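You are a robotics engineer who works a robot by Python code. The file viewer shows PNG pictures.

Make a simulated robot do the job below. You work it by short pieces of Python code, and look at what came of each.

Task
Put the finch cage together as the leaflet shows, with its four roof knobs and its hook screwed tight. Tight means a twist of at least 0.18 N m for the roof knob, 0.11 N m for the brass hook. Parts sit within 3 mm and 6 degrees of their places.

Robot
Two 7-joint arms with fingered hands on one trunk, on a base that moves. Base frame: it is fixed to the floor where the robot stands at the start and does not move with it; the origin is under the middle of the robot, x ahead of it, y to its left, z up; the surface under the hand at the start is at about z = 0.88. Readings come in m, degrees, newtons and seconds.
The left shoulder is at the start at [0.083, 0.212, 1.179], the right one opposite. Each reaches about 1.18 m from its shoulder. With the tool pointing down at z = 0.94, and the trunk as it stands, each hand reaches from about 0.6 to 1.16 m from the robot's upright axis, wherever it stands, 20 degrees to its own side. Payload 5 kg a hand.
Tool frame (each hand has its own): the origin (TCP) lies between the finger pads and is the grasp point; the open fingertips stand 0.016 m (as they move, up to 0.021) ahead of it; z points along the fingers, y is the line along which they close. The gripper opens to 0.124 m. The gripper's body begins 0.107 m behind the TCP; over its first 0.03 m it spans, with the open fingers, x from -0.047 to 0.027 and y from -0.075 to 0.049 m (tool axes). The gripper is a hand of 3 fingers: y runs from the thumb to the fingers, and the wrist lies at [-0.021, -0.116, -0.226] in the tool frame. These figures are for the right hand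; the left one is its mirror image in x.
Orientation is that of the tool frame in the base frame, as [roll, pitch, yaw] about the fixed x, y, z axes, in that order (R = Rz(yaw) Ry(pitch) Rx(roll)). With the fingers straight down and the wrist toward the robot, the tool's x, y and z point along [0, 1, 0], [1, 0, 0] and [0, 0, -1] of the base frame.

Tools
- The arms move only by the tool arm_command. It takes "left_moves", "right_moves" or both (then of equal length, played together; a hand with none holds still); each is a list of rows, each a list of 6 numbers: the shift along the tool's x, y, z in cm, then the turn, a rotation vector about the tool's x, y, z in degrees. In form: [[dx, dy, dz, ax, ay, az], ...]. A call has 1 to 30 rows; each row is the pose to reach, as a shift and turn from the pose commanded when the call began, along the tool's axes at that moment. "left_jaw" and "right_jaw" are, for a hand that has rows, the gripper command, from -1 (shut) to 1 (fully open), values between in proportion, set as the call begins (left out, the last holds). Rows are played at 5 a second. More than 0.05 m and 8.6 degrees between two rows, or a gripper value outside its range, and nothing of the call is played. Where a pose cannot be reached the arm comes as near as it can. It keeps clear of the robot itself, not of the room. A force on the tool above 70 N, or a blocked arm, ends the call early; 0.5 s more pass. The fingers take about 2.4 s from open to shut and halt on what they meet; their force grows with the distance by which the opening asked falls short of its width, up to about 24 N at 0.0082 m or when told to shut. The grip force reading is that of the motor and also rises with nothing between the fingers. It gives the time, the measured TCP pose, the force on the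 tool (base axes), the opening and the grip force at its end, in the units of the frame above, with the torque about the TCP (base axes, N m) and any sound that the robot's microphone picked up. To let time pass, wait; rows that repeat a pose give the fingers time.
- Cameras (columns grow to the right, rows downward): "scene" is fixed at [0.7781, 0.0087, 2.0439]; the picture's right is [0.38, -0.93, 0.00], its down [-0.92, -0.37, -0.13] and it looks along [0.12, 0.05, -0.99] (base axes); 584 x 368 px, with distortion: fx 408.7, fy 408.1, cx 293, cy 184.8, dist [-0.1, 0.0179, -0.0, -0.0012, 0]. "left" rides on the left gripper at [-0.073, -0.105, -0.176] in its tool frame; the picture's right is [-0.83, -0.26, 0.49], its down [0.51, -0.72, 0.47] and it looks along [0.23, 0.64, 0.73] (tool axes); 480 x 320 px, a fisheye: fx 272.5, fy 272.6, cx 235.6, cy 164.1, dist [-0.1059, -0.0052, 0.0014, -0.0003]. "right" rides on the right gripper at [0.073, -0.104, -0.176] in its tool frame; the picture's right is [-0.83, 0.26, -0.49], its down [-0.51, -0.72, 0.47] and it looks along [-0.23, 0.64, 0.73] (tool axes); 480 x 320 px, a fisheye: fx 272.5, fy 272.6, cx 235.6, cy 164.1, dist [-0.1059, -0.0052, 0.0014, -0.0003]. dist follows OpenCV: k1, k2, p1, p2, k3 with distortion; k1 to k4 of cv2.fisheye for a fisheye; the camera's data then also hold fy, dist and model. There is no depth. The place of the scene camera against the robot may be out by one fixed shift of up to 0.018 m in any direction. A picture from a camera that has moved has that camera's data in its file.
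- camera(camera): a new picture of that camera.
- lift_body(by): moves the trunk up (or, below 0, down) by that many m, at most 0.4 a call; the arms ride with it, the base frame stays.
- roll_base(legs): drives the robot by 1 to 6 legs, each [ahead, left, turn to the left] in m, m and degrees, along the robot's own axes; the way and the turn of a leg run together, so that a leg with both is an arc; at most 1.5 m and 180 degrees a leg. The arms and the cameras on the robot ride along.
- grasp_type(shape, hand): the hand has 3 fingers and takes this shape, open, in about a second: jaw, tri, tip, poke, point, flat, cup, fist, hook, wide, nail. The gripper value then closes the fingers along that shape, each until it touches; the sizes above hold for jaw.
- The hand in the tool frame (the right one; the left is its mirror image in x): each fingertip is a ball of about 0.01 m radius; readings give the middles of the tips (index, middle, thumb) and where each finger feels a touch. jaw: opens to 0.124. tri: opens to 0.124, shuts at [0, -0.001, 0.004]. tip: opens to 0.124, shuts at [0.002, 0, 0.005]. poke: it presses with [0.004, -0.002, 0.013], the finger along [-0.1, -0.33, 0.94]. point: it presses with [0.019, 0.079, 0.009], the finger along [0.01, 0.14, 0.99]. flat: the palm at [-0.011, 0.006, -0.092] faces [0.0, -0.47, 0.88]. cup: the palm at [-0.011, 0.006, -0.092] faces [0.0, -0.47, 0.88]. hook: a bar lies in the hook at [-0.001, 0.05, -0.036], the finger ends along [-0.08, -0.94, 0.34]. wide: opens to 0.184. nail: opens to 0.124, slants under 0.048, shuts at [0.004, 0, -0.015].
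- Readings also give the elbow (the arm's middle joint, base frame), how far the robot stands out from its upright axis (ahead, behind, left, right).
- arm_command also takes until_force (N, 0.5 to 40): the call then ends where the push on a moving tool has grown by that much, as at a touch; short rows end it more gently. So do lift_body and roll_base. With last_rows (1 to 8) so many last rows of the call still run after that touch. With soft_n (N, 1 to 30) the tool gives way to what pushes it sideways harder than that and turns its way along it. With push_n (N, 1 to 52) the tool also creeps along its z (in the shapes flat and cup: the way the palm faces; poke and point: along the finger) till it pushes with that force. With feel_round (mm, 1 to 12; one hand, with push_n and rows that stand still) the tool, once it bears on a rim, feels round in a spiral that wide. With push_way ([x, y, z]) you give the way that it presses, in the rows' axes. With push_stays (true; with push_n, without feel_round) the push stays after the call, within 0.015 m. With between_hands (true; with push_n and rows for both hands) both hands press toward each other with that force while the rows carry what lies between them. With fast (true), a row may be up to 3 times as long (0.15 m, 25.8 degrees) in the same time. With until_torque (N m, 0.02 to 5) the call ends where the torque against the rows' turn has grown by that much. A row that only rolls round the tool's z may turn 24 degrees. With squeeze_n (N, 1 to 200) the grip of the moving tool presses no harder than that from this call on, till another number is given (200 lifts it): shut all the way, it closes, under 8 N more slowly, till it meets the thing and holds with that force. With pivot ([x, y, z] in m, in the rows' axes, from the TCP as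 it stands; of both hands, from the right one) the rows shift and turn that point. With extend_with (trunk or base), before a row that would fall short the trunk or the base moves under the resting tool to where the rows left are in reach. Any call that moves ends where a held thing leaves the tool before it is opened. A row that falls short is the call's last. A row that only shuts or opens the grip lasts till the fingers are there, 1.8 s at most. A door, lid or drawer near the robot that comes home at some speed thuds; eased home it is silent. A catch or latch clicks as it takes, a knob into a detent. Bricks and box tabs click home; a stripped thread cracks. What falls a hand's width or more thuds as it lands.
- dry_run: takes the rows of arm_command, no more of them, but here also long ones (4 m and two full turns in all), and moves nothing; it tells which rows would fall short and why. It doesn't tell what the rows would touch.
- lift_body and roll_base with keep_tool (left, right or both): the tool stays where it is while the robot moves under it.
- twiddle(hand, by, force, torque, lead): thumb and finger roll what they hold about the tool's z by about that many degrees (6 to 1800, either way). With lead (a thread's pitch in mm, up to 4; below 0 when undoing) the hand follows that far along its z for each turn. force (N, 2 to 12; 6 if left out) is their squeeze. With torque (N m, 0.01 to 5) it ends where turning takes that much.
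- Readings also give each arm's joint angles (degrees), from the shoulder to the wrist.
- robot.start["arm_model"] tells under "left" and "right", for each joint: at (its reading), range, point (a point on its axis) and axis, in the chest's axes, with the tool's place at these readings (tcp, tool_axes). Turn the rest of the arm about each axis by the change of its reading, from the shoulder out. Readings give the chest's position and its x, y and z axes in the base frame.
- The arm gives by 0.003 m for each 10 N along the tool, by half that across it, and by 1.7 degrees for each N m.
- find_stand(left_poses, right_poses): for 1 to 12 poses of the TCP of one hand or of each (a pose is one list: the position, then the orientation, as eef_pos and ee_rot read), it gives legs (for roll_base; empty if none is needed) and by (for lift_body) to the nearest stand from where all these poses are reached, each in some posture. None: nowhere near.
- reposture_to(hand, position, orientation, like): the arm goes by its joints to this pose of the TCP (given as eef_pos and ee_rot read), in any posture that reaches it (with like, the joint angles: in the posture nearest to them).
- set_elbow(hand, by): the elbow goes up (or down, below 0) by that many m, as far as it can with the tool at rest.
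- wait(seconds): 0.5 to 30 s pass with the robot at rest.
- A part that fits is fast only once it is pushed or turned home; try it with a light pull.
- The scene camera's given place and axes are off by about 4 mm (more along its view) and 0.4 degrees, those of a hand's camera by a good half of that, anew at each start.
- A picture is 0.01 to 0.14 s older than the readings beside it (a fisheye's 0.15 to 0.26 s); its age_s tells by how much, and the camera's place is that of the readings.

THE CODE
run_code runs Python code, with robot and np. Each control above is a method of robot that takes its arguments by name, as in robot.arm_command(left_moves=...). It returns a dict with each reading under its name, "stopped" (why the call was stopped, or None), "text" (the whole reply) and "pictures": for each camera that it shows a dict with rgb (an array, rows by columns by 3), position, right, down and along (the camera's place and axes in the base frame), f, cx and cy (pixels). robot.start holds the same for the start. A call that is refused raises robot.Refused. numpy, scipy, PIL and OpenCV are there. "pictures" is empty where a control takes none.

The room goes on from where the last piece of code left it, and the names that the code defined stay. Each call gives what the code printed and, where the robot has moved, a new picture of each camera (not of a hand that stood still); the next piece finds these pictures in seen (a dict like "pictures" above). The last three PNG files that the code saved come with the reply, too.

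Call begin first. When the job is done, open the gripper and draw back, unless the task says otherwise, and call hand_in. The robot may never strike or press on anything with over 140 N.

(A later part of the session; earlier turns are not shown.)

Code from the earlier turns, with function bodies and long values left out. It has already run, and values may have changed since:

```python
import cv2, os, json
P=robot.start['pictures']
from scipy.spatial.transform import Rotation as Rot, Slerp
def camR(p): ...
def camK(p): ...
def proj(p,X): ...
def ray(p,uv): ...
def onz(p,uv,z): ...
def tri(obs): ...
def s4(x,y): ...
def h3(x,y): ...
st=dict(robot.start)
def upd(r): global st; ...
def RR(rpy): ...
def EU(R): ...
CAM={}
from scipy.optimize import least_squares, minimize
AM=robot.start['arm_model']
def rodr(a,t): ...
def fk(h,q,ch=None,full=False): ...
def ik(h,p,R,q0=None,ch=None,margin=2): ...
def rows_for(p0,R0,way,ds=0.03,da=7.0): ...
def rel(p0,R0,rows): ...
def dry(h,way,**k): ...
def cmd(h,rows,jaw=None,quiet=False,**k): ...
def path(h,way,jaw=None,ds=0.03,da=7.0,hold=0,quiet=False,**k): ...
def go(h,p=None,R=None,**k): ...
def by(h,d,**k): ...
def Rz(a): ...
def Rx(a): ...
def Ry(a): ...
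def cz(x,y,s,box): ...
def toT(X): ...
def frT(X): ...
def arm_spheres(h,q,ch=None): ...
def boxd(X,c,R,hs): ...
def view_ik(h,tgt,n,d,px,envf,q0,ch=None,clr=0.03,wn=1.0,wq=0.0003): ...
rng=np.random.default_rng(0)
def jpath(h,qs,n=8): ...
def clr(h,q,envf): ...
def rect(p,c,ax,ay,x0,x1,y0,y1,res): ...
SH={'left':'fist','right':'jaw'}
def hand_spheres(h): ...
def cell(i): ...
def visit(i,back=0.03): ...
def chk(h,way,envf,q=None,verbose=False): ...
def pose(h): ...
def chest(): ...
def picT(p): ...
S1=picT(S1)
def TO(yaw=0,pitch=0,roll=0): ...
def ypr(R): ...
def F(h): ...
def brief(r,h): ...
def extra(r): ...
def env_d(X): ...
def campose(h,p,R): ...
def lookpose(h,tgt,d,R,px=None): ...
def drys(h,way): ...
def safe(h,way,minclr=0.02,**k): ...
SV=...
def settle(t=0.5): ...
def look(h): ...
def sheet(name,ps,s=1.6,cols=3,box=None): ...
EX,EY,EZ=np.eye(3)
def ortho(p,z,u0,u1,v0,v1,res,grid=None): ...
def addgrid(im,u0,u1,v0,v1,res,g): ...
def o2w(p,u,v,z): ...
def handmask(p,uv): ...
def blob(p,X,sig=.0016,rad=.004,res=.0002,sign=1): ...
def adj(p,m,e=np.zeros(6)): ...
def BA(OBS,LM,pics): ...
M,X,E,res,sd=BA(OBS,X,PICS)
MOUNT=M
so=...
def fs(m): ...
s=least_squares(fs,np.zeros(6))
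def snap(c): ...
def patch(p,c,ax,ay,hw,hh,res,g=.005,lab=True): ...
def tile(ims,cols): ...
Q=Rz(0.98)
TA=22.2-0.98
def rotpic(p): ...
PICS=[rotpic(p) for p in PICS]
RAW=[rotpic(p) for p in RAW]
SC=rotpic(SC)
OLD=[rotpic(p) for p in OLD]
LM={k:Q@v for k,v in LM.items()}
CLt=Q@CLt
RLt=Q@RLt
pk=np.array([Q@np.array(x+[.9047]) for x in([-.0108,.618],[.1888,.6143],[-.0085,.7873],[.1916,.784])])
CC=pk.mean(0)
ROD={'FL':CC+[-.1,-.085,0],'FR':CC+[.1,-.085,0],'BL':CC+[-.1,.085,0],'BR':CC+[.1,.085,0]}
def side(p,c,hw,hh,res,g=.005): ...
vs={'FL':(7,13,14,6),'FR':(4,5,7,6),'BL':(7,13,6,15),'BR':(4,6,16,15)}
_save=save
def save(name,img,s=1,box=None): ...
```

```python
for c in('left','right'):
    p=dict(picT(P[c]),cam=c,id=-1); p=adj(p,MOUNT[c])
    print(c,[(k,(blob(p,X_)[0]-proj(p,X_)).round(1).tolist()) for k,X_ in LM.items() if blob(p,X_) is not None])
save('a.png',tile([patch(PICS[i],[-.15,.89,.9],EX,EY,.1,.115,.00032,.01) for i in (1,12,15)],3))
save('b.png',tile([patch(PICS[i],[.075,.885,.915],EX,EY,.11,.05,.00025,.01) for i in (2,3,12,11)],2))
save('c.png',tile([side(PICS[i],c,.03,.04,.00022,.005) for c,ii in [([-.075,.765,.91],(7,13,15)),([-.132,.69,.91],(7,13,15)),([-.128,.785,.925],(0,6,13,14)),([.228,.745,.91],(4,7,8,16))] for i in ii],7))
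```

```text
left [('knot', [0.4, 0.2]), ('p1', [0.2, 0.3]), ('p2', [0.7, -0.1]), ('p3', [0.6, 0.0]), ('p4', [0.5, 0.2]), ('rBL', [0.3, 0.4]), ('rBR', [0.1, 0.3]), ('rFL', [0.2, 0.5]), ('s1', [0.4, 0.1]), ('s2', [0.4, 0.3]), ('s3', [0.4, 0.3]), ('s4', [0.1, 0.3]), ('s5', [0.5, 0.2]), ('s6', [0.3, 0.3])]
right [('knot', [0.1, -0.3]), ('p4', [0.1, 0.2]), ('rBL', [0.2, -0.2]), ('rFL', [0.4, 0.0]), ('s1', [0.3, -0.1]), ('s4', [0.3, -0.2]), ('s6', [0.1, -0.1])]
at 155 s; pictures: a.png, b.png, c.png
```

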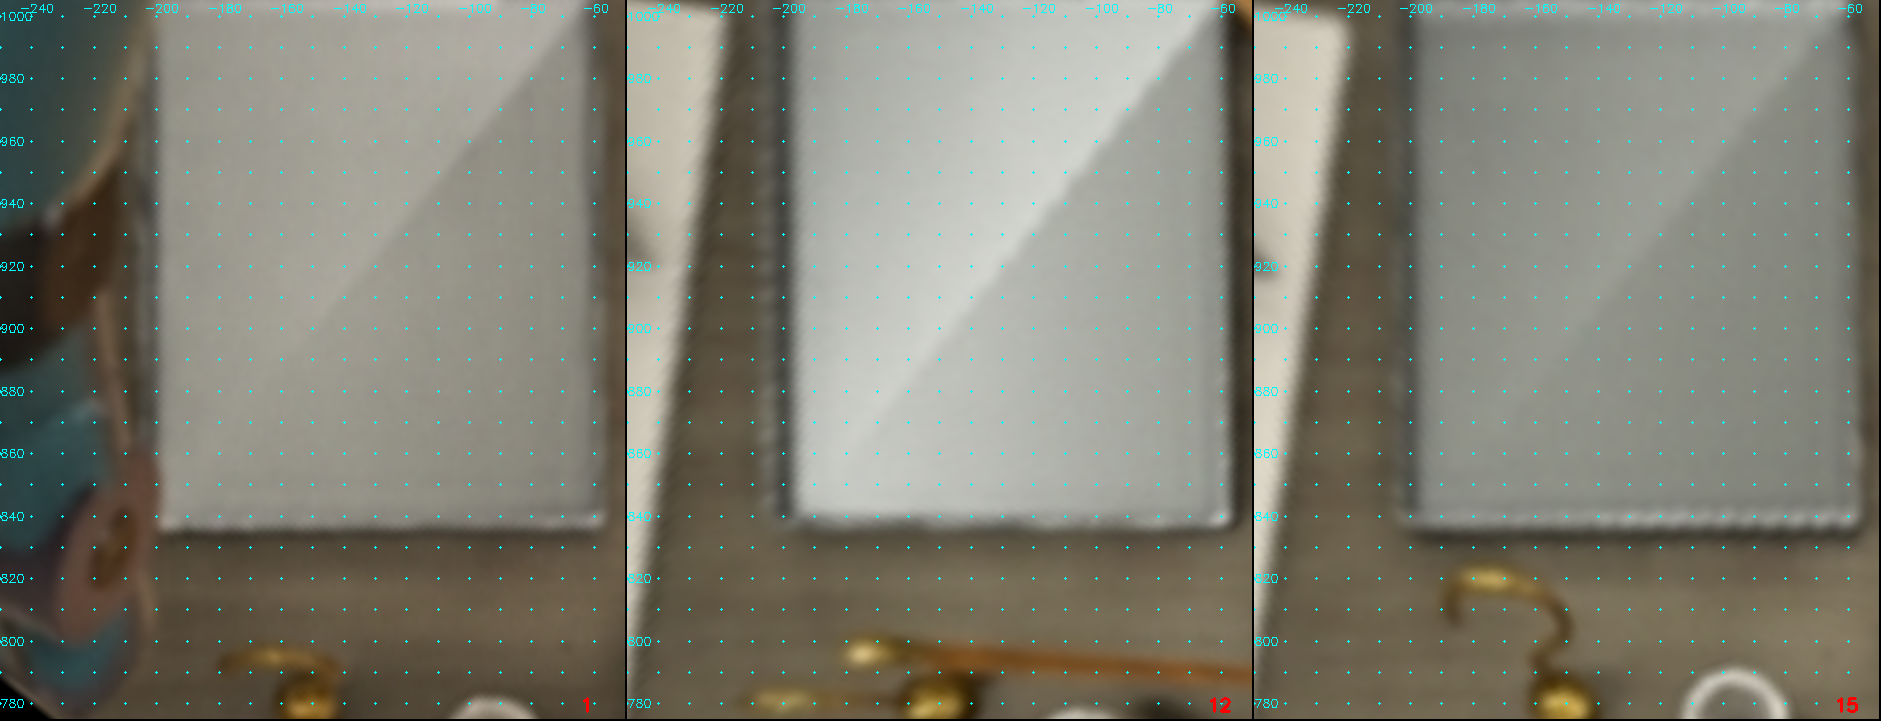

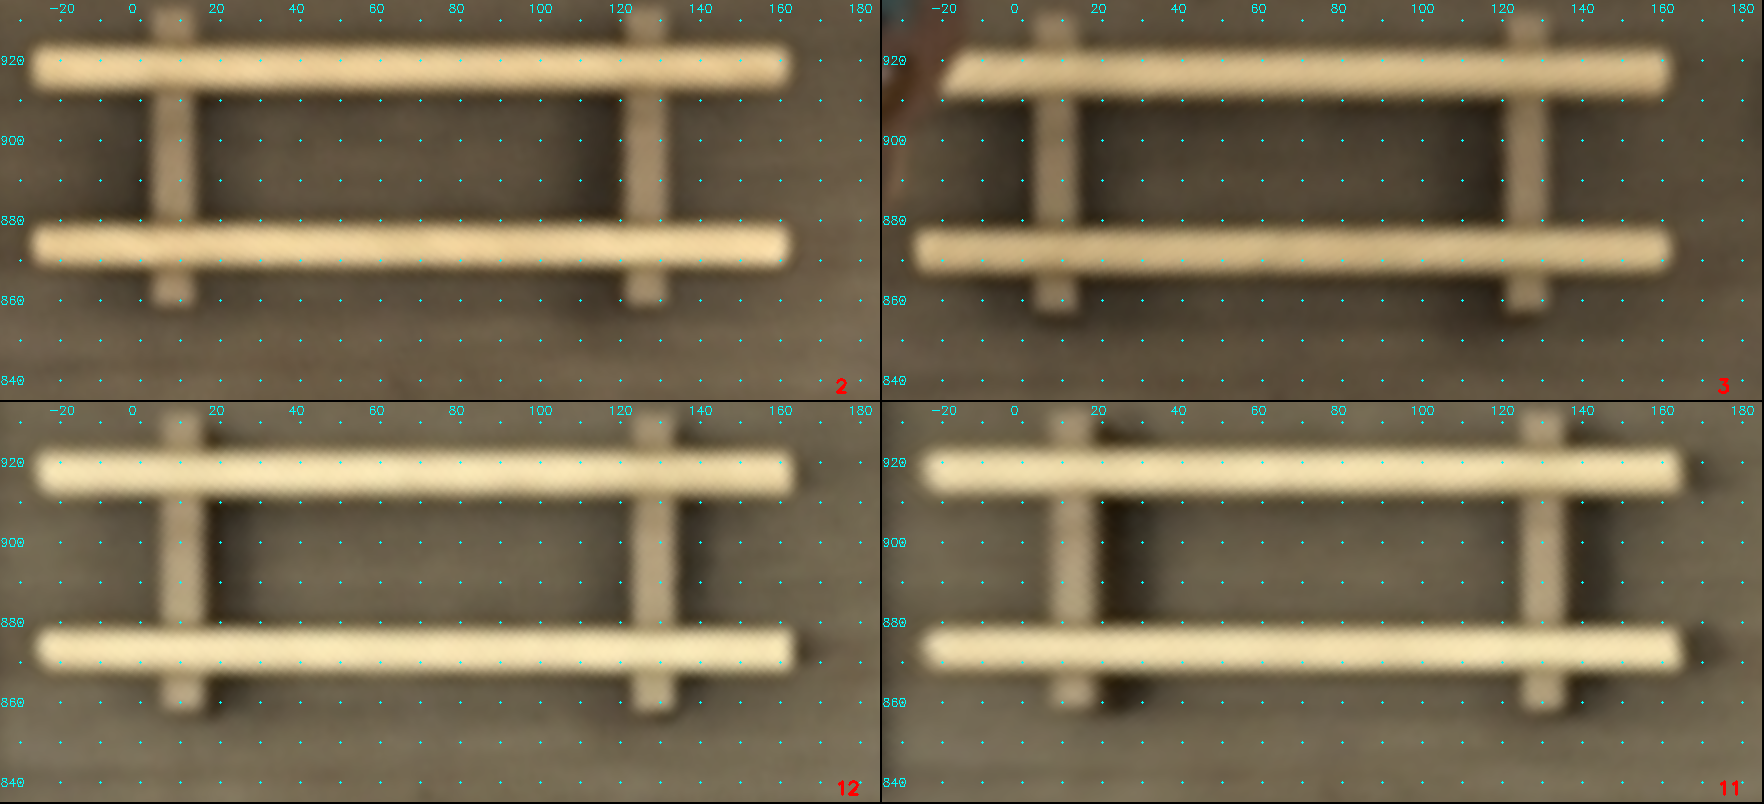

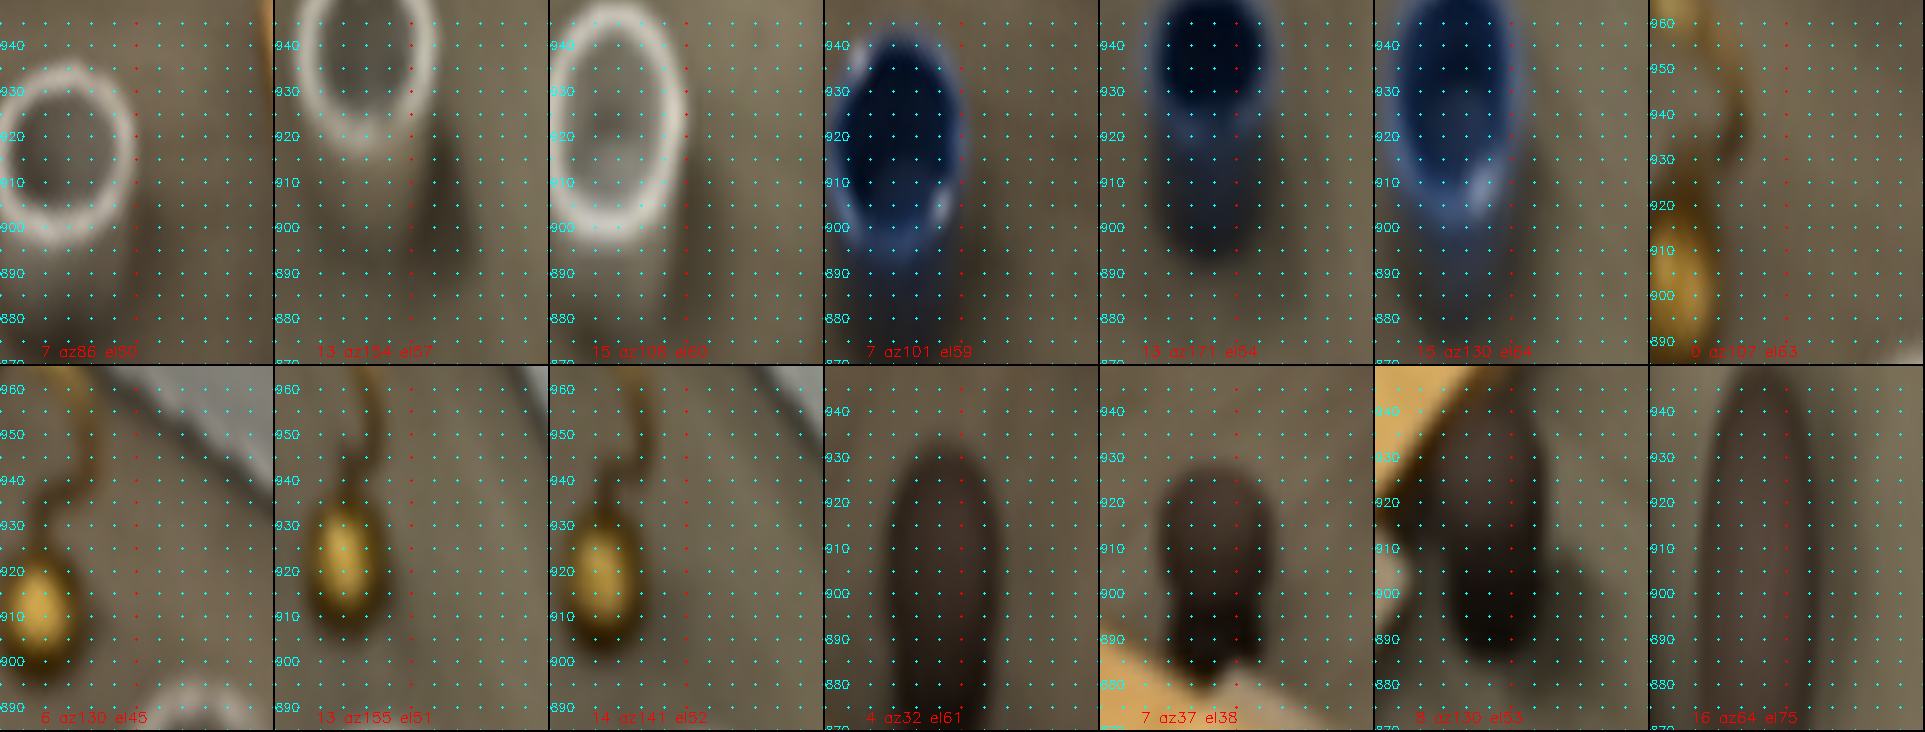

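```python
def fkJ(h,q,ch):
    m=AM[h]; cp,cR=ch; R=cR.copy(); t=cp.copy(); pts=[];ax=[]
    for i in range(7):
        a=np.array(m['axis'][i]); a=a/np.linalg.norm(a); p=np.array(m['point'][i])
        pts.append(R@p+t); ax.append(R@a)
        Ri=rodr(a,np.radians(q[i]-m['at'][i])); t=t+R@(p-Ri@p); R=R@Ri
    Rt=R@np.array(m['tool_axes']).T; pt=R@np.array(m['tcp'])+t; ax=np.array(ax)
    return pt,Rt,np.r_[np.cross(ax,pt-np.array(pts)).T,ax.T]
def ik(h,p,R,q0=None,ch=None,margin=2):
    ch=ch or chest(); q0=np.array(st[h+'_joint angles'] if q0 is None else q0,float); rg=np.array(AM[h]['range'])
    lo,hi=rg[:,0]+margin,rg[:,1]-margin; q=np.clip(q0,lo,hi); W=np.array([1,1,1,.2,.2,.2])
    for it in range(60):
        pp,Rr,J=fkJ(h,q,ch); e=np.r_[p-pp,Rot.from_matrix(R@Rr.T).as_rotvec()]
        if np.linalg.norm(e*W)<1e-4: break
        Jw=J*W[:,None]; free=np.ones(7,bool)
        for k in range(3):
            Jf=Jw*free; dq=np.degrees(Jf.T@np.linalg.solve(Jf@Jf.T+1e-4*np.eye(6),e*W))
            bad=((q<=lo+1e-6)&(dq<0))|((q>=hi-1e-6)&(dq>0))
            if not bad.any(): break
            free&=~bad
        dq*=min(1,15/(np.abs(dq).max()+1e-9)); q=np.clip(q+dq,lo,hi)
    return q,np.linalg.norm(e[:3])*1000,np.degrees(np.linalg.norm(e[3:]))
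QN={'left':np.array([95,40,-70,100,62,-80,45.]),'right':np.array([80,45,-50,100,60,-85,35.])}
def yawrange(h,p,ch=None,pitch=0):
    out=[]
    q0,ep,er=ik(h,np.array(p),TO(20 if h=='right' else -20,pitch),QN[h],ch,4)
    if ep>1 or er>1: return None
    for s in(-1,1):
        q=q0; y=20 if h=='right' else -20
        while abs(y)<220:
            qq,ep,er=ik(h,np.array(p),TO(y+s*10,pitch),q,ch,4)
            if ep>1 or er>1: break
            q=qq;y+=s*10
        out.append(y)
    return out
print(chest())
for dv in(0,0.06,-0.06):
    c=chest(); ch=(c[0]+[0,dv,0],c[1]); print('dv',dv)
    for n,p in [('p1',[-.023,.99,1.05]),('p4',[.1725,.99,1.05])]+[(k+str(z),list(ROD[k][:2])+[z]) for k in ROD for z in(1.265,1.06)]+[('tray',[-.13,.92,.9]),('trayP',[.078,.7,.915]),('back',[.4675,1.009,1.05])]:
        print('  ',n,'L',yawrange('left',p,ch),'R',yawrange('right',p,ch))
```

```text
(array([-0.0003,  0.0061,  1.3601]), array([[-0.0021, -1.    , -0.0006],
       [ 0.9758, -0.0022,  0.2187],
       [-0.2187, -0.0001,  0.9758]]))
dv 0
   p1 L [-50, 50] R [-40, 50]
   p4 L None R [-70, 50]
   FL1.265 L [-220, 120] R [-120, 220]
   FL1.06 L [-220, 80] R [-100, 220]
   FR1.265 L [-220, 110] R [-120, 220]
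   FR1.06 L [-220, 100] R [-90, 220]
   BL1.265 L [-150, 120] R [-120, 150]
   BL1.06 L [-190, 130] R [-130, 190]
   BR1.265 L [-130, 80] R [-130, 150]
   BR1.06 L [-130, 90] R [-140, 190]
   tray L [-70, 90] R [-40, 60]
   trayP L [-220, 100] R [-100, 220]
   back L None R None
dv 0.06
   p1 L [-80, 80] R [-70, 80]
   p4 L [-60, 40] R [-100, 80]
   FL1.265 L [-220, 110] R [-110, 220]
   FL1.06 L [-220, 70] R [-70, 220]
   FR1.265 L [-220, 110] R [-110, 220]
   FR1.06 L [-220, 90] R [-80, 220]
   BL1.265 L [-200, 130] R [-130, 190]
   BL1.06 L [-210, 120] R [-120, 220]
   BR1.265 L [-160, 100] R [-130, 190]
   BR1.06 L [-180, 110] R [-120, 210]
   tray L [-110, 120] R [-60, 90]
   trayP L [-220, 90] R [-90, 220]
   back L None R [-90, 40]
dv -0.06
   p1 L None R None
   p4 L None R None
   FL1.265 L [-210, 120] R [-120, 210]
   FL1.06 L [-220, 110] R [-110, 220]
   FR1.265 L [-180, 110] R [-130, 200]
   FR1.06 L [-220, 110] R [-110, 220]
   BL1.265 L [-120, 110] R [-100, 120]
   BL1.06 L [-130, 120] R [-110, 120]
   BR1.265 L [-100, 60] R [-120, 120]
   BR1.06 L [-100, 70] R [-140, 130]
   tray L [-40, 60] R None
   trayP L [-160, 130] R [-120, 200]
   back L None R None
at 155 s; pictures: none, as the robot has not moved
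```

```python
ZT=0.8925; ZB=0.9047
BOX={}
for k in ROD: BOX['rod'+k]=(ROD[k]+[-.003,-.003,0],ROD[k]+[.003,.003,.188])
BOX['base']=(CC+[-.135,-.12,-.02],CC+[.135,.12,0])
for i in range(1,5): BOX[f'p{i}']=(LM[f'p{i}']+[-.01,-.01,-.17],LM[f'p{i}']+[.01,.01,0])
for k,v,hl in[('front',.845,.093),('side1',.895,.078),('side2',.95,.078),('back',1.009,.093)]: BOX[k]=([.4675-hl,v-.004,ZT],[.4675+hl,v+.004,1.059])
BOX['roof']=([.342,.585,ZT],[.583,.795,.915]); BOX['perch']=([-.03,.86,ZT],[.165,.935,.92]); BOX['door']=([.2,.9,ZT],[.3,.93,.96])
BOX['small']=([-.17,.67,ZT],[-.07,.8,.96]); BOX['knobs']=([.21,.7,ZT],[.32,.76,.93])
def env_d(X,skip=()):
    d=[boxd(X,CLt,RLt,np.array([.22,.16,.006])),boxd(X,np.array([.04,.82,.4465]),np.eye(3),np.array([.59,.26,.4465])),1.07-X[:,1]]
    for k,(lo,hi) in BOX.items():
        if k in skip: continue
        lo=np.array(lo);hi=np.array(hi); d.append(boxd(X,(lo+hi)/2,np.eye(3),(hi-lo)/2))
    return np.min(d,axis=0)
safe('right',[([.36,.62,1.25],TO(0,10))],quiet=True)
r=upd(robot.roll_base(legs=[[0.06,0,0]])); print(r['stopped'],r['robot x, y, heading'],chest(),r['stands out'],extra(r))
r=upd(robot.grasp_type(shape='tip',hand='right')); SH['right']='tip'; print(r['right_fingertips'],r['right_gripper_width'])
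Z=[0]*6
for j in(0,-.25,-.5,-.68,-.9):
    r=cmd('right',[Z]*4,j,quiet=True); print(j,r['right_gripper_width'],r['right_fingertips'],r['right_grip_force'])
r=cmd('right',[Z]*4,-.3,quiet=True)
save('a.png',tile([patch(PICS[i],[.07,1.03,ZT],EX,EY,.14,.07,.0003,.01) for i in (2,12)],2))
```

```text
None [0.0529, 0.0199, 21.3] (array([0.0003, 0.0688, 1.3604]), array([[-0.0021, -1.    , -0.0005],
       [ 0.9753, -0.0022,  0.2208],
       [-0.2208,  0.    ,  0.9753]])) [0.709, 0.26, 0.733, 0.761] 
[[0.0015, 0.068, 0.0041], [-0.0129, -0.0038, -0.0502], [-0.0009, -0.0718, 0.0019]] 0.1191
0 0.0622 [[0.0, 0.0414, 0.0053], [-0.0135, -0.0055, -0.0566], [0.0004, -0.042, 0.0031]] 0.0
-0.25 0.0458 [[0.001, 0.0335, 0.0044], [-0.0129, -0.0046, -0.0563], [0.0005, -0.0343, 0.0043]] 0.1
-0.5 0.0312 [[0.0006, 0.0249, 0.0052], [-0.0137, -0.0053, -0.0572], [0.0001, -0.0255, 0.0037]] 0.1
-0.68 0.0194 [[0.0013, 0.0204, 0.0047], [-0.0137, -0.0053, -0.0572], [0.0003, -0.0208, 0.0048]] 0.1
-0.9 0.0063 [[0.0029, 0.0127, 0.0057], [-0.0137, -0.0053, -0.0572], [0.0005, -0.0143, 0.0048]] 0.0
at 173 s; pictures: scene, right, left, a.png
```

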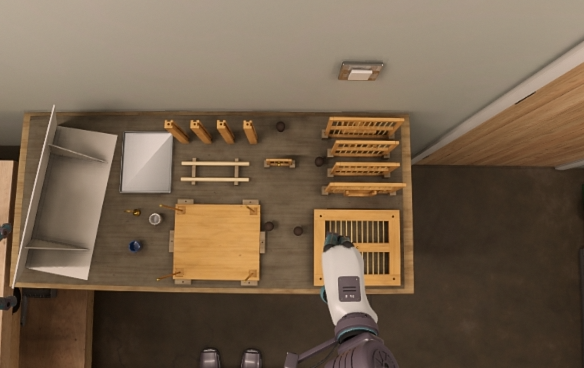

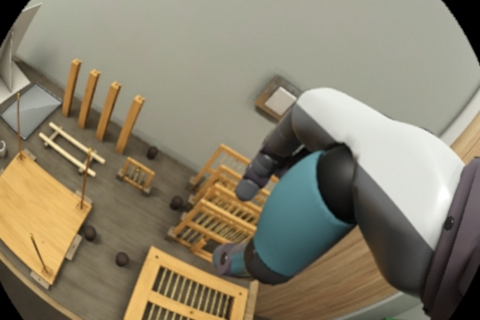

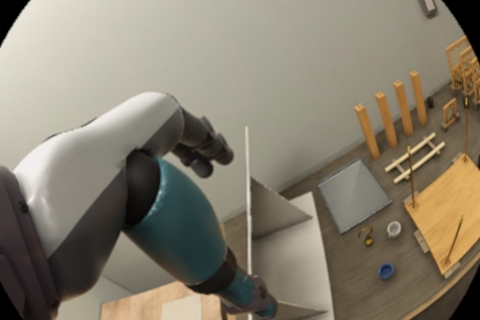

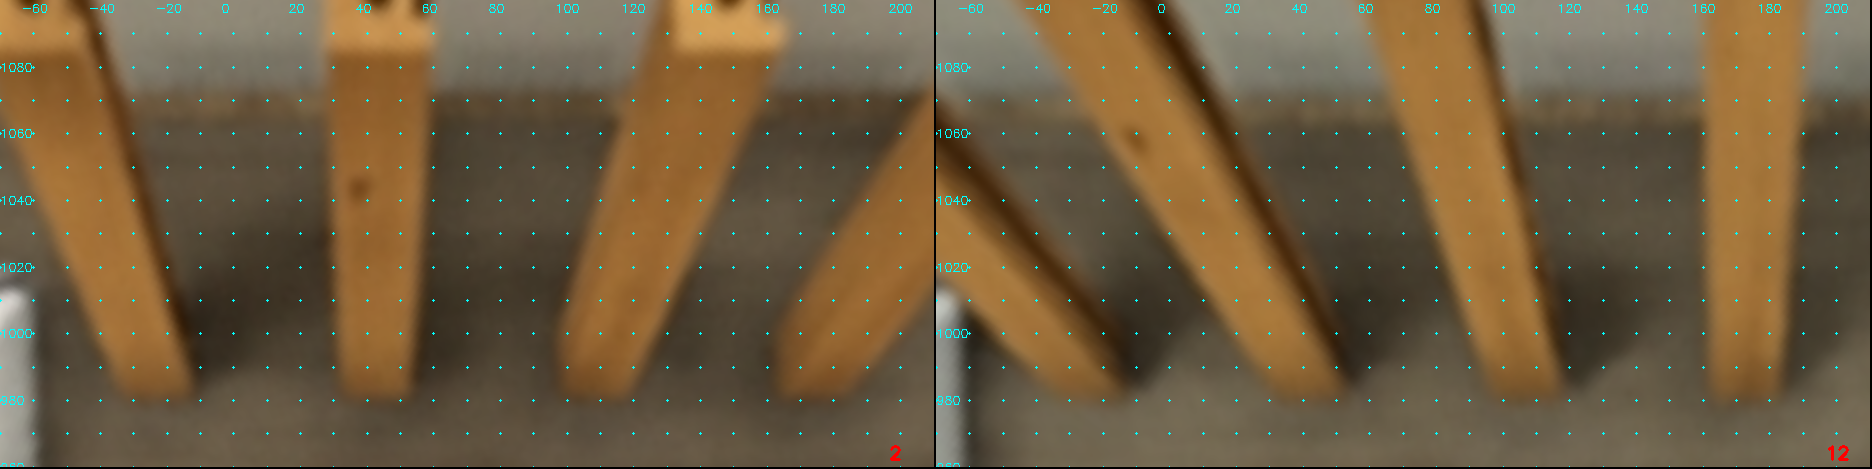

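```python
CAMr={}
for h in('left','right'):
    ps=[p for p in RAW if p['cam']==h]; pc=[PICS[p['id']] for p in ps]
    o=np.array([p['tR'].T@(p['position']-p['tp']) for p in ps]); Rm=Rot.from_matrix([p['tR'].T@camR(p) for p in ps]).mean().as_matrix(); CAMr[h]=(o.mean(0),Rm)
    o2=np.array([p['tR'].T@(p['position']-p['tp']) for p in pc]); Rm2=Rot.from_matrix([p['tR'].T@camR(p) for p in pc]).mean().as_matrix(); CAM[h]=(o2.mean(0),Rm2)
    print(h,o.mean(0),o.std(0),o2.mean(0),o2.std(0))
    tb=np.array([p['position']-camR(p)@Rm2.T@o2.mean(0) for p in pc])
    print(' tcp-BA',((np.array([p['tp'] for p in pc])-tb)*1000).std(0),' fk-BA',((np.array([p['fk'][0] for p in pc])-tb)*1000).mean(0),((np.array([p['fk'][0] for p in pc])-tb)*1000).std(0))
    print(' rot tcp-BA',np.array([np.degrees(Rot.from_matrix(p['tR']@(camR(p)@Rm2.T).T).as_rotvec()) for p in pc]).std(0),'fk',np.array([np.degrees(Rot.from_matrix(p['fk'][1]@(camR(p)@Rm2.T).T).as_rotvec()) for p in pc]).std(0))
    tg=np.array([Q@np.array(a) for a,b in SV[h]]); print((tb-tg)*1000)
```

```text
left [-0.0722 -0.1049 -0.1759] [0.0009 0.0011 0.0005] [-0.0735 -0.1041 -0.1755] [0.0007 0.0009 0.0006]
 tcp-BA [0.64   0.6671 0.6322]  fk-BA [0.1142 0.347  0.557 ] [0.6683 1.0513 0.5471]
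 rot tcp-BA [0.0912 0.0841 0.0762] fk [0.0562 0.0535 0.0432]
[[ 0.59   -0.94   -0.5382]
 [-1.4566  0.51    1.8406]
 [ 1.2935 -0.6689 -0.0862]
 [-1.6202 -1.6319  0.4371]
 [ 0.1284  0.1715  0.6989]
 [-0.1856 -0.2801 -0.8015]
 [-0.1098  0.5604 -1.0061]
 [-0.1581 -0.7769 -0.5739]]
right [ 0.0734 -0.1058 -0.1757] [0.0009 0.001  0.0007] [ 0.0738 -0.1057 -0.1733] [0.0008 0.0009 0.0007]
 tcp-BA [0.8229 0.663  0.6183]  fk-BA [-0.1279 -0.0658  0.6436] [0.9572 0.5005 0.8276]
 rot tcp-BA [0.1213 0.0668 0.0807] fk [0.076  0.0587 0.0449]
[[ 0.1058 -1.6382 -0.0241]
 [-0.9474  0.0772 -1.5536]
 [-0.6181  0.3645  0.5613]
 [ 1.1451 -1.6366  1.5245]
 [-0.1411  1.2033  0.0468]
 [-3.2821  0.592  -0.1283]
 [ 0.6935  0.6962 -1.8992]
 [-0.0534 -0.6603 -0.4721]
 [-0.0346 -1.7944  0.3518]]
at 173 s; pictures: none, as the robot has not moved
```

```python
GONE=set()
def refine(p,verbose=False):
    ob=[(k,b[0]) for k,b in((k,blob(p,X_,rad=.003)) for k,X_ in LM.items() if k not in GONE) if b is not None]
    for it in range(3):
        if not ob: p['nlm']=0; return p
        Xs=np.array([LM[k] for k,u in ob]); U=np.array([u for k,u in ob])
        s=least_squares(lambda e:np.r_[((proj(adj(p,e),Xs)-U)/.2).ravel(),e/np.array([.7,.7,.7,.08,.08,.08])],np.zeros(6),loss='soft_l1',f_scale=1.5)
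        er=np.linalg.norm(proj(adj(p,s.x),Xs)-U,axis=1)
        if er.max()<.55: break
        ob=[o for o,e in zip(ob,er) if e<.55]
    q=adj(p,s.x); q['nlm']=len(ob); q['ob']=ob
    if verbose: print('refine',len(ob),s.x.round(2),er.round(2))
    return q
def look(h,wait=0.5,ref=True):
    if wait: settle(wait)
    p=snap(h)
    if h=='scene': return p
    # fuse tcp, fk and camera readings
    Rc=camR(p)@CAM[h][1].T; Rm=Rot.from_matrix([Rc,p['tR'],p['fk'][1]]).mean().as_matrix()
    pm=(1.2*(p['position']-Rm@CAM[h][0])+1.2*p['tp']+0.6*(p['fk'][0]-[0,0,.0006]))/3
    Rn=Rm@CAM[h][1]; p.update(position=pm+Rm@CAM[h][0],right=Rn[:,0],down=Rn[:,1],along=Rn[:,2])
    if ref: p=refine(p)
    p['R']=camR(p)@CAM[h][1].T; p['p']=p['position']-p['R']@CAM[h][0]; PICS[p['id']]=p
    return p
def step(h,d,dR=None,R0=None,ds=.01,da=4,hold=1,jaw=None,**k):
    # world shift d and world turn dR, relative to the commanded pose
    R0=pose(h)[1] if R0 is None else R0; z=np.zeros(3)
    rows=rows_for(z,R0,[(np.array(d,float),R0 if dR is None else dR@R0)],ds,da); rows+=[rows[-1]]*hold
    assert len(rows)<=30
    return cmd(h,rel(z,R0,rows),jaw,**k)
def fine(h,p,R,n=3,tol=.0005,atol=.15,verbose=True):
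    p=np.array(p,float)
    for i in range(n+1):
        pic=look(h); e=p-pic['p']; dR=R@pic['R'].T; a=np.degrees(Rot.from_matrix(dR).as_rotvec())
        if (np.linalg.norm(e)<tol and np.linalg.norm(a)<atol) or i==n: break
        r=step(h,e,dR,pic['R'],quiet=True)
        if r['stopped']: break
    if verbose: print(f'fine {h} pic{pic["id"]} it{i} err',(e*1000).round(2),a.round(2),'lm',pic.get('nlm'))
    return pic
def hand_spheres(h):
    w=st[h+'_gripper_width']/2; T=np.array(st[h+'_fingertips'],float)
    s=[([0,w*.5+.03,-.04],.022),([0,-w*.6-.022,-.04],.018),([0,.03,-.08],.035),([0,.0,-.11],.04),([0,-.04,-.14],.042),([0,-.05,-.09],.028),([-.021,-.083,-.18],.05),([-.021,-.116,-.226],.055),([.073,-.104,-.176],.03)]
    C=np.array([a for a,b in s],float); 
    if h=='left': C[:,0]*=-1
    return np.r_[T,C],np.r_[[.011]*3,[b for a,b in s]]
print(drys('right',[([.1725,.99,1.11],TO(0))])[:-1])
safe('right',[([.2,.8,1.2],TO(0)),([.1725,.99,1.11],TO(0))],minclr=.01)
pic=fine('right',[.1725,.99,1.11],TO(0))
for d in([.001,0,0],[.001,0,0],[-.001,0,0],[0,.001,0],[0,-.001,0],[-.001,0,0]):
    step('right',d,quiet=True); p2=look('right'); print(d,((p2['p']-pic['p'])*1000).round(2),p2['nlm']); pic=p2
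```

```text
['every row is in reach']
t=178.3 stop=None r p=[0.1731 0.9908 1.1101] ypr=[-0.02 -0.1   0.1 ] F=[-0.3 -0.5 -0.6] T=[0.02 0.   0.03] w=0.0407 g=0.1 
   clr plan (np.float64(0.015), 5) now (np.float64(0.015), 5) q [89.7, 31.1, -69.2, 71.1, 52.3, -69.9, 39.1]
fine right pic18 it1 err [ 0.02 -0.16 -0.38] [-0.01 -0.05  0.09] lm 4
[0.001, 0, 0] [0.92 0.11 0.03] 4
[0.001, 0, 0] [ 1.02 -0.11  0.02] 4
[-0.001, 0, 0] [-1.03  0.11  0.03] 4
[0, 0.001, 0] [-0.02  0.84  0.23] 4
[0, -0.001, 0] [ 0.04 -0.81 -0.39] 4
[-0.001, 0, 0] [-0.96 -1.13  0.19] 4
at 188 s; pictures: scene, right
```

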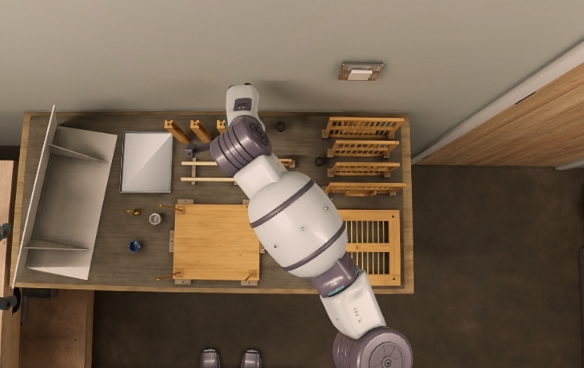

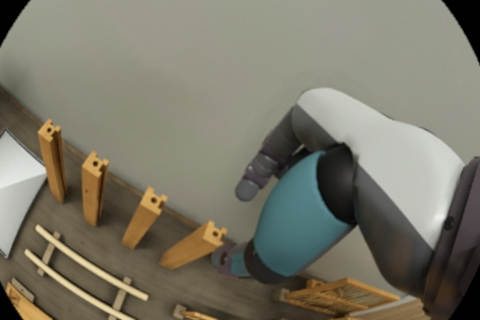

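```python
def box_edges(lo,hi):
    c=np.array([[x,y,z] for x in(lo[0],hi[0]) for y in(lo[1],hi[1]) for z in(lo[2],hi[2])])
    return [(c[i],c[j]) for i in range(8) for j in range(i+1,8) if bin(i^j).count('1')==1]
def view(p,c,half,s=6,lines=(),balls=(),pts=(),up=True):
    # virtual pinhole crop looking at c, world z up; half = half-size in m at c
    c=np.array(c,float); d=c-p['position']; D=np.linalg.norm(d); d/=D
    a=np.cross(d,EZ if abs(d[2])<.97 else EY); a/=np.linalg.norm(a); b=np.cross(d,a)
    hw,hh=(half,half) if np.isscalar(half) else half
    res=D/p['f']/s; im=rect(p,c,a,b,-hw,hw,-hh,hh,res).copy()
    def pr(X):
        w=np.asarray(X,float)-p['position']; w=w*(D/(w@d))[...,None]+p['position']-c
        return np.stack([(w@a+hw)/res,(w@b+hh)/res],-1)
    def I(x): return tuple(int(v) for v in np.round(x*16))
    for L in lines: cv2.line(im,I(pr(L[0])),I(pr(L[1])),L[2] if len(L)>2 else (0,255,255),1,cv2.LINE_AA,4)
    for X,r in balls: cv2.circle(im,I(pr(X)),int(16*r*D/((X-p['position'])@d)/res),(255,0,255),1,cv2.LINE_AA,4)
    for X in pts: cv2.drawMarker(im,tuple(int(round(v)) for v in pr(X)),(255,0,0),cv2.MARKER_CROSS,7,1)
    cv2.putText(im,f"{p['id']} az{np.degrees(np.arctan2(d[1],d[0])):.0f} el{-np.degrees(np.arcsin(d[2])):.0f} D{D*1000:.0f}",(4,im.shape[0]-8),0,.5,(255,0,0),1)
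    return im
def tips(h,pic=None):
    p,R=(pic['p'],pic['R']) if pic is not None else pose(h)
    return [(p+R@np.array(t),.0105) for t in st[h+'_fingertips']]
pic=fine('right',[.1725,.99,1.085],TO(0))
r=step('right',[0,0,-.033],until_force=2,ds=.004)
pic=look('right'); print(pic['p'],pic['nlm'])
save('a.png',view(pic,LM['p4']-[0,0,.01],.045,7,lines=box_edges(*BOX['p4']),balls=tips('right',pic)))
```

```text
fine right pic28 it3 err [-0.34  0.13  0.18] [ 0.02 -0.03  0.09] lm 4
t=197.4 stop=None r p=[0.1728 0.9883 1.0513] ypr=[ 0.08  0.1  -0.4 ] F=[-0.1  0.8 -0.2] T=[0.02 0.02 0.  ] w=0.0407 g=0.1 
[0.1731 0.9891 1.0514] 4
at 198 s; pictures: scene, right, a.png
```

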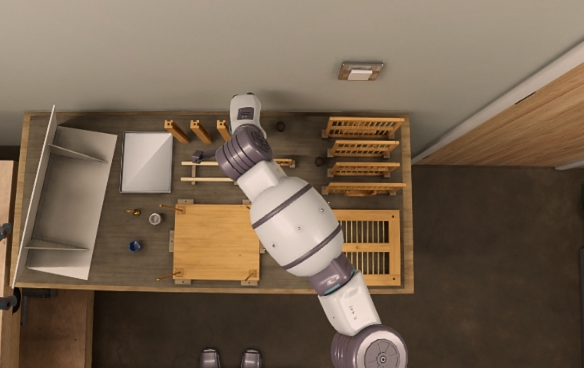

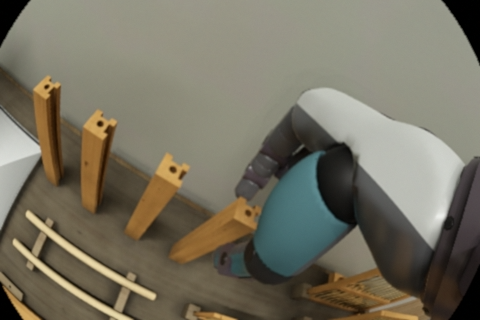

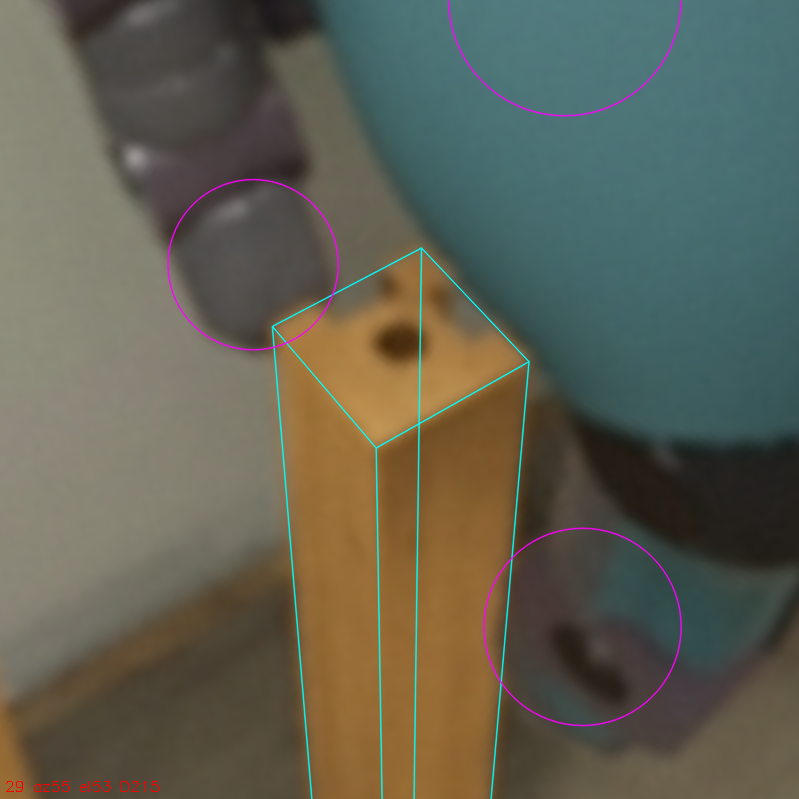

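```python
step('right',[0,.0008,0],quiet=True)
r=cmd('right',[Z]*8,-1,squeeze_n=5); print(r['right_fingertips'])
r=cmd('right',[Z]*4,-1,squeeze_n=16); print(r['right_fingertips'])
r=step('right',[0,0,.02],ds=.004)
pic=look('right'); print(pic['p'],pic['nlm']); GONE.add('p4')
lo,hi=BOX.pop('p4')
save('a.png',view(pic,LM['p4']-[0,0,.04],(.04,.055),7,lines=box_edges(lo+[0,0,.02],hi+[0,0,.02]),balls=tips('right',pic)))
```

```text
t=203.4 stop=None r p=[0.1733 0.9885 1.0515] ypr=[ 0.08  0.2  -0.4 ] F=[ 0.2 -0.1  0.7] T=[ 0.03 -0.01  0.06] w=0.0116 g=4.6 left_mean force: [0.19, -0.1, 0.09] | right_mean force: [0.15, -0.09, -0.09] | right_touch: [[0.0023, 0.0112, 0.0054], -, [0.0007, -0.0091, 0.0045]]
[[0.0025, 0.0175, 0.0065], [-0.0133, -0.0039, -0.0691], [0.0009, -0.018, 0.0039]]
t=204.4 stop=None r p=[0.1733 0.9885 1.0515] ypr=[ 0.08  0.2  -0.4 ] F=[ 0.2 -0.4 -0.2] T=[ 0.05  0.05 -0.01] w=0.0125 g=7.0 left_mean force: [0.32, -0.17, 0.14] | right_mean force: [-0.16, 0.11, 0.0] | right_touch: [[0.0008, 0.0092, 0.0032], -, [0.0001, -0.0084, 0.0031]]
[[0.0027, 0.0146, 0.0044], [-0.0124, -0.0025, -0.0705], [0.0008, -0.0168, 0.0031]]
t=205.7 stop=None r p=[0.1727 0.989  1.0714] ypr=[ 0.08  0.2  -0.4 ] F=[-0.7 -0.6  0.8] T=[0.02 0.07 0.02] w=0.0129 g=6.9 right_touch: [[0.0006, 0.0104, 0.0028], -, [-0.0001, -0.0079, 0.0021]]
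[0.173  0.9904 1.0714] 3
at 206 s; pictures: scene, right, a.png
```

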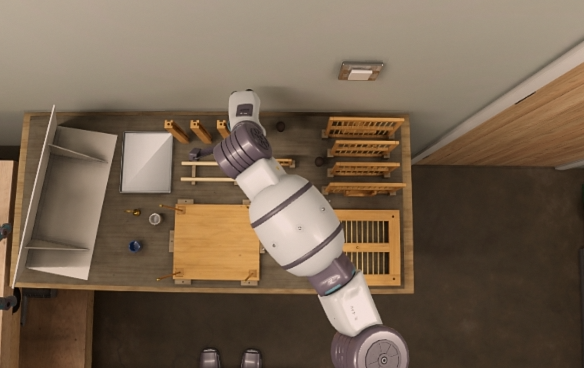

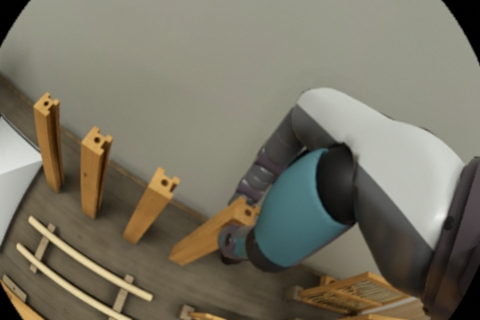

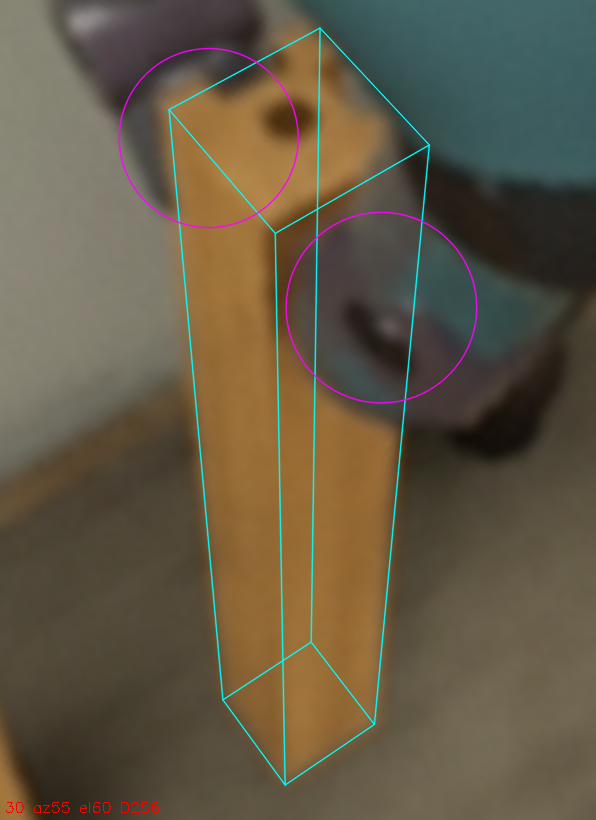

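```python
tgt=np.r_[ROD['FR'][:2],1.275]
way=[([.173,.99,1.15],TO(0)),([.175,.93,1.28],TO(0)),([.18,.75,1.285],TO(45)),(tgt,TO(90))]
d=drys('right',way); print(d[:-1])
if 'every row' in d[0]:
    safe('right',way,minclr=0.0,ds=.02,da=5); print(st['right_elbow'])
HELD={}
def other_d(h):
    o='left' if h=='right' else 'right'; Xo,ro=arm_spheres(o,st[o+'_joint angles'])
    if o in HELD:
        p,R=pose(o); Xh,rh=HELD[o]; Xo=np.r_[Xo,Xh@R.T+p]; ro=np.r_[ro,rh]
    return lambda X: np.minimum(env_d(X),(np.linalg.norm(X[:,None]-Xo[None],axis=2)-ro).min(1))
HELD['right']=(np.array([[0,0,z] for z in np.arange(0,.17,.015)]),np.full(12,.015))
def plan_view(h,tgt,az,el,d,px=None,clr_=.02,n=3,wn=1.5,q0=None):
    nn=-np.array([np.cos(np.radians(az))*np.cos(np.radians(el)),np.sin(np.radians(az))*np.cos(np.radians(el)),-np.sin(np.radians(el))])
    envf=other_d(h); qn=np.array(st[h+'_joint angles']) if q0 is None else q0
    res=[view_ik(h,np.array(tgt,float),nn,d,px or {'left':(355,150),'right':(120,150)}[h],envf,qn+(rng.normal(0,25,7) if k else 0),clr=clr_,wn=wn,wq=.001) for k in range(n)]
    q,c,inf=min(res,key=lambda a:a[1]); inf['ypr']=ypr(fk(h,q)[1]).round(); inf.pop('rpy'); print(h,az,q.round(),round(c,3),inf); return q
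tipFR=ROD['FR']+[0,0,.19]
for az in(0,30,60,90): plan_view('left',tipFR,az,10,.17)
```

```text
['every row is in reach']
t=215.8 stop=None r p=[0.1777 0.6177 1.2744] ypr=[89.98 -0.    0.1 ] F=[ 0.9 -0.4 -0.8] T=[ 0.02 -0.01  0.01] w=0.0089 g=7.0 right_touch: [[0.0006, 0.0085, 0.0029], -, [0.0009, -0.009, 0.0046]]
   clr plan (np.float64(0.015), 5) now (np.float64(0.166), 0) q [87.2, 55.1, -51.1, 111.4, 111.9, -86.5, -31.7]
[0.5664, -0.4107, 1.2954]
left 0 [  97.   29. -110.   95.   45.   16.   51.] 0.008 {'d': np.float64(0.167), 'obl': 2, 'px': array([355., 149.]), 'clr': np.float64(0.02), 'p': array([0.1913, 0.7203, 1.0559]), 'ypr': array([-60.,  42., -22.])}
left 30 [  91.   27. -119.  123.  158.   36.   62.] 0.005 {'d': np.float64(0.17), 'obl': 0, 'px': array([355., 149.]), 'clr': np.float64(0.02), 'p': array([0.2272, 0.5443, 1.0284]), 'ypr': array([ -10.,  -55., -108.])}
left 60 [ 85.  32. -97. 128. -23. -75.  71.] 0.002 {'d': np.float64(0.17), 'obl': 0, 'px': array([355., 150.]), 'clr': np.float64(0.02), 'p': array([0.1028, 0.6889, 1.1306]), 'ypr': array([-50.,  47.,  34.])}
left 90 [  56.   19.  -82.  126.  -40. -109.   93.] 0.007 {'d': np.float64(0.17), 'obl': 0, 'px': array([354., 150.]), 'clr': np.float64(0.057), 'p': array([0.0771, 0.6296, 1.0547]), 'ypr': array([ 31.,  43., -25.])}
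at 216 s; pictures: scene, right
```

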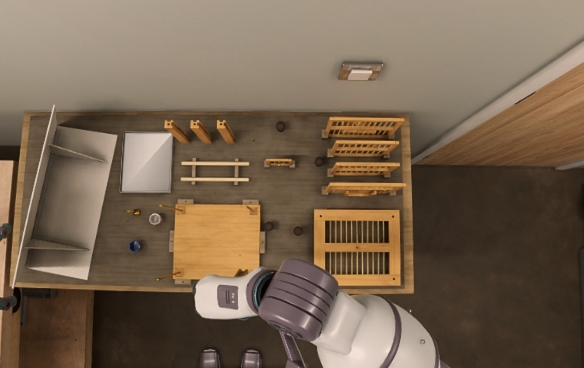

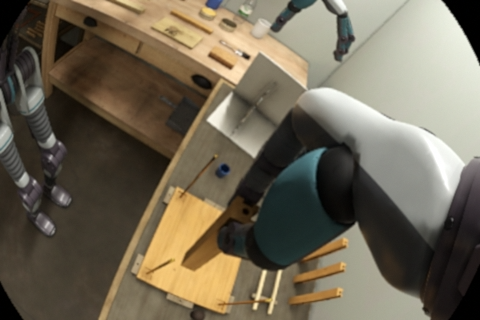

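```python
p30=PICS[30]; pic=look('right'); print(pic['p'],pic['nlm'],st['right_gripper_width'],st['right_fingertips'])
save('a.png',np.hstack([q['rgb'][170:290,160:280] for q in(PICS[29],p30,pic)]),5)
r=upd(robot.grasp_type(shape='tip',hand='left')); SH['left']='tip'; cmd('left',[Z]*4,-.7,quiet=True)
q0=ik('left',np.array([.05,.6,1.12]),TO(-30,40),QN['left'])[0]; print(q0)
qs={az:plan_view('left',tipFR,az,el,.22,clr_=.035,n=1,q0=q0,px=(365,150)) for az,el in((0,25),(20,20),(45,15),(75,15))}
```

```text
[0.1768 0.6185 1.2739] 5 0.0092 [[0.0038, 0.0135, 0.0052], [-0.0132, -0.0035, -0.072], [0.0005, -0.0159, 0.0037]]
[ 67.821   44.4104 -77.47   141.5807  -5.7362 -65.835   71.6474]
left 0 [ 110.   32. -118.  101.   30.    9.   69.] 0.007 {'d': np.float64(0.221), 'obl': 0, 'px': array([369., 148.]), 'clr': np.float64(0.043), 'p': array([0.1306, 0.7318, 1.0836]), 'ypr': array([-65.,  32., -11.])}
left 20 [ 91.  42. -94. 116.   2. -17.  67.] 0.002 {'d': np.float64(0.22), 'obl': 0, 'px': array([365., 150.]), 'clr': np.float64(0.035), 'p': array([0.1128, 0.7144, 1.1241]), 'ypr': array([-70.,  41.,  14.])}
left 45 [ 68.  42. -78. 130. -12. -53.  72.] 0.0 {'d': np.float64(0.22), 'obl': 0, 'px': array([365., 150.]), 'clr': np.float64(0.035), 'p': array([0.0734, 0.6748, 1.1099]), 'ypr': array([-37.,  46.,   5.])}
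left 75 [  63.   27.  -82.  136.  -29. -100.   69.] 0.001 {'d': np.float64(0.22), 'obl': 0, 'px': array([365., 150.]), 'clr': np.float64(0.065), 'p': array([0.0593, 0.6159, 1.1127]), 'ypr': array([-9., 46.,  7.])}
at 223 s; pictures: scene, left, a.png
```

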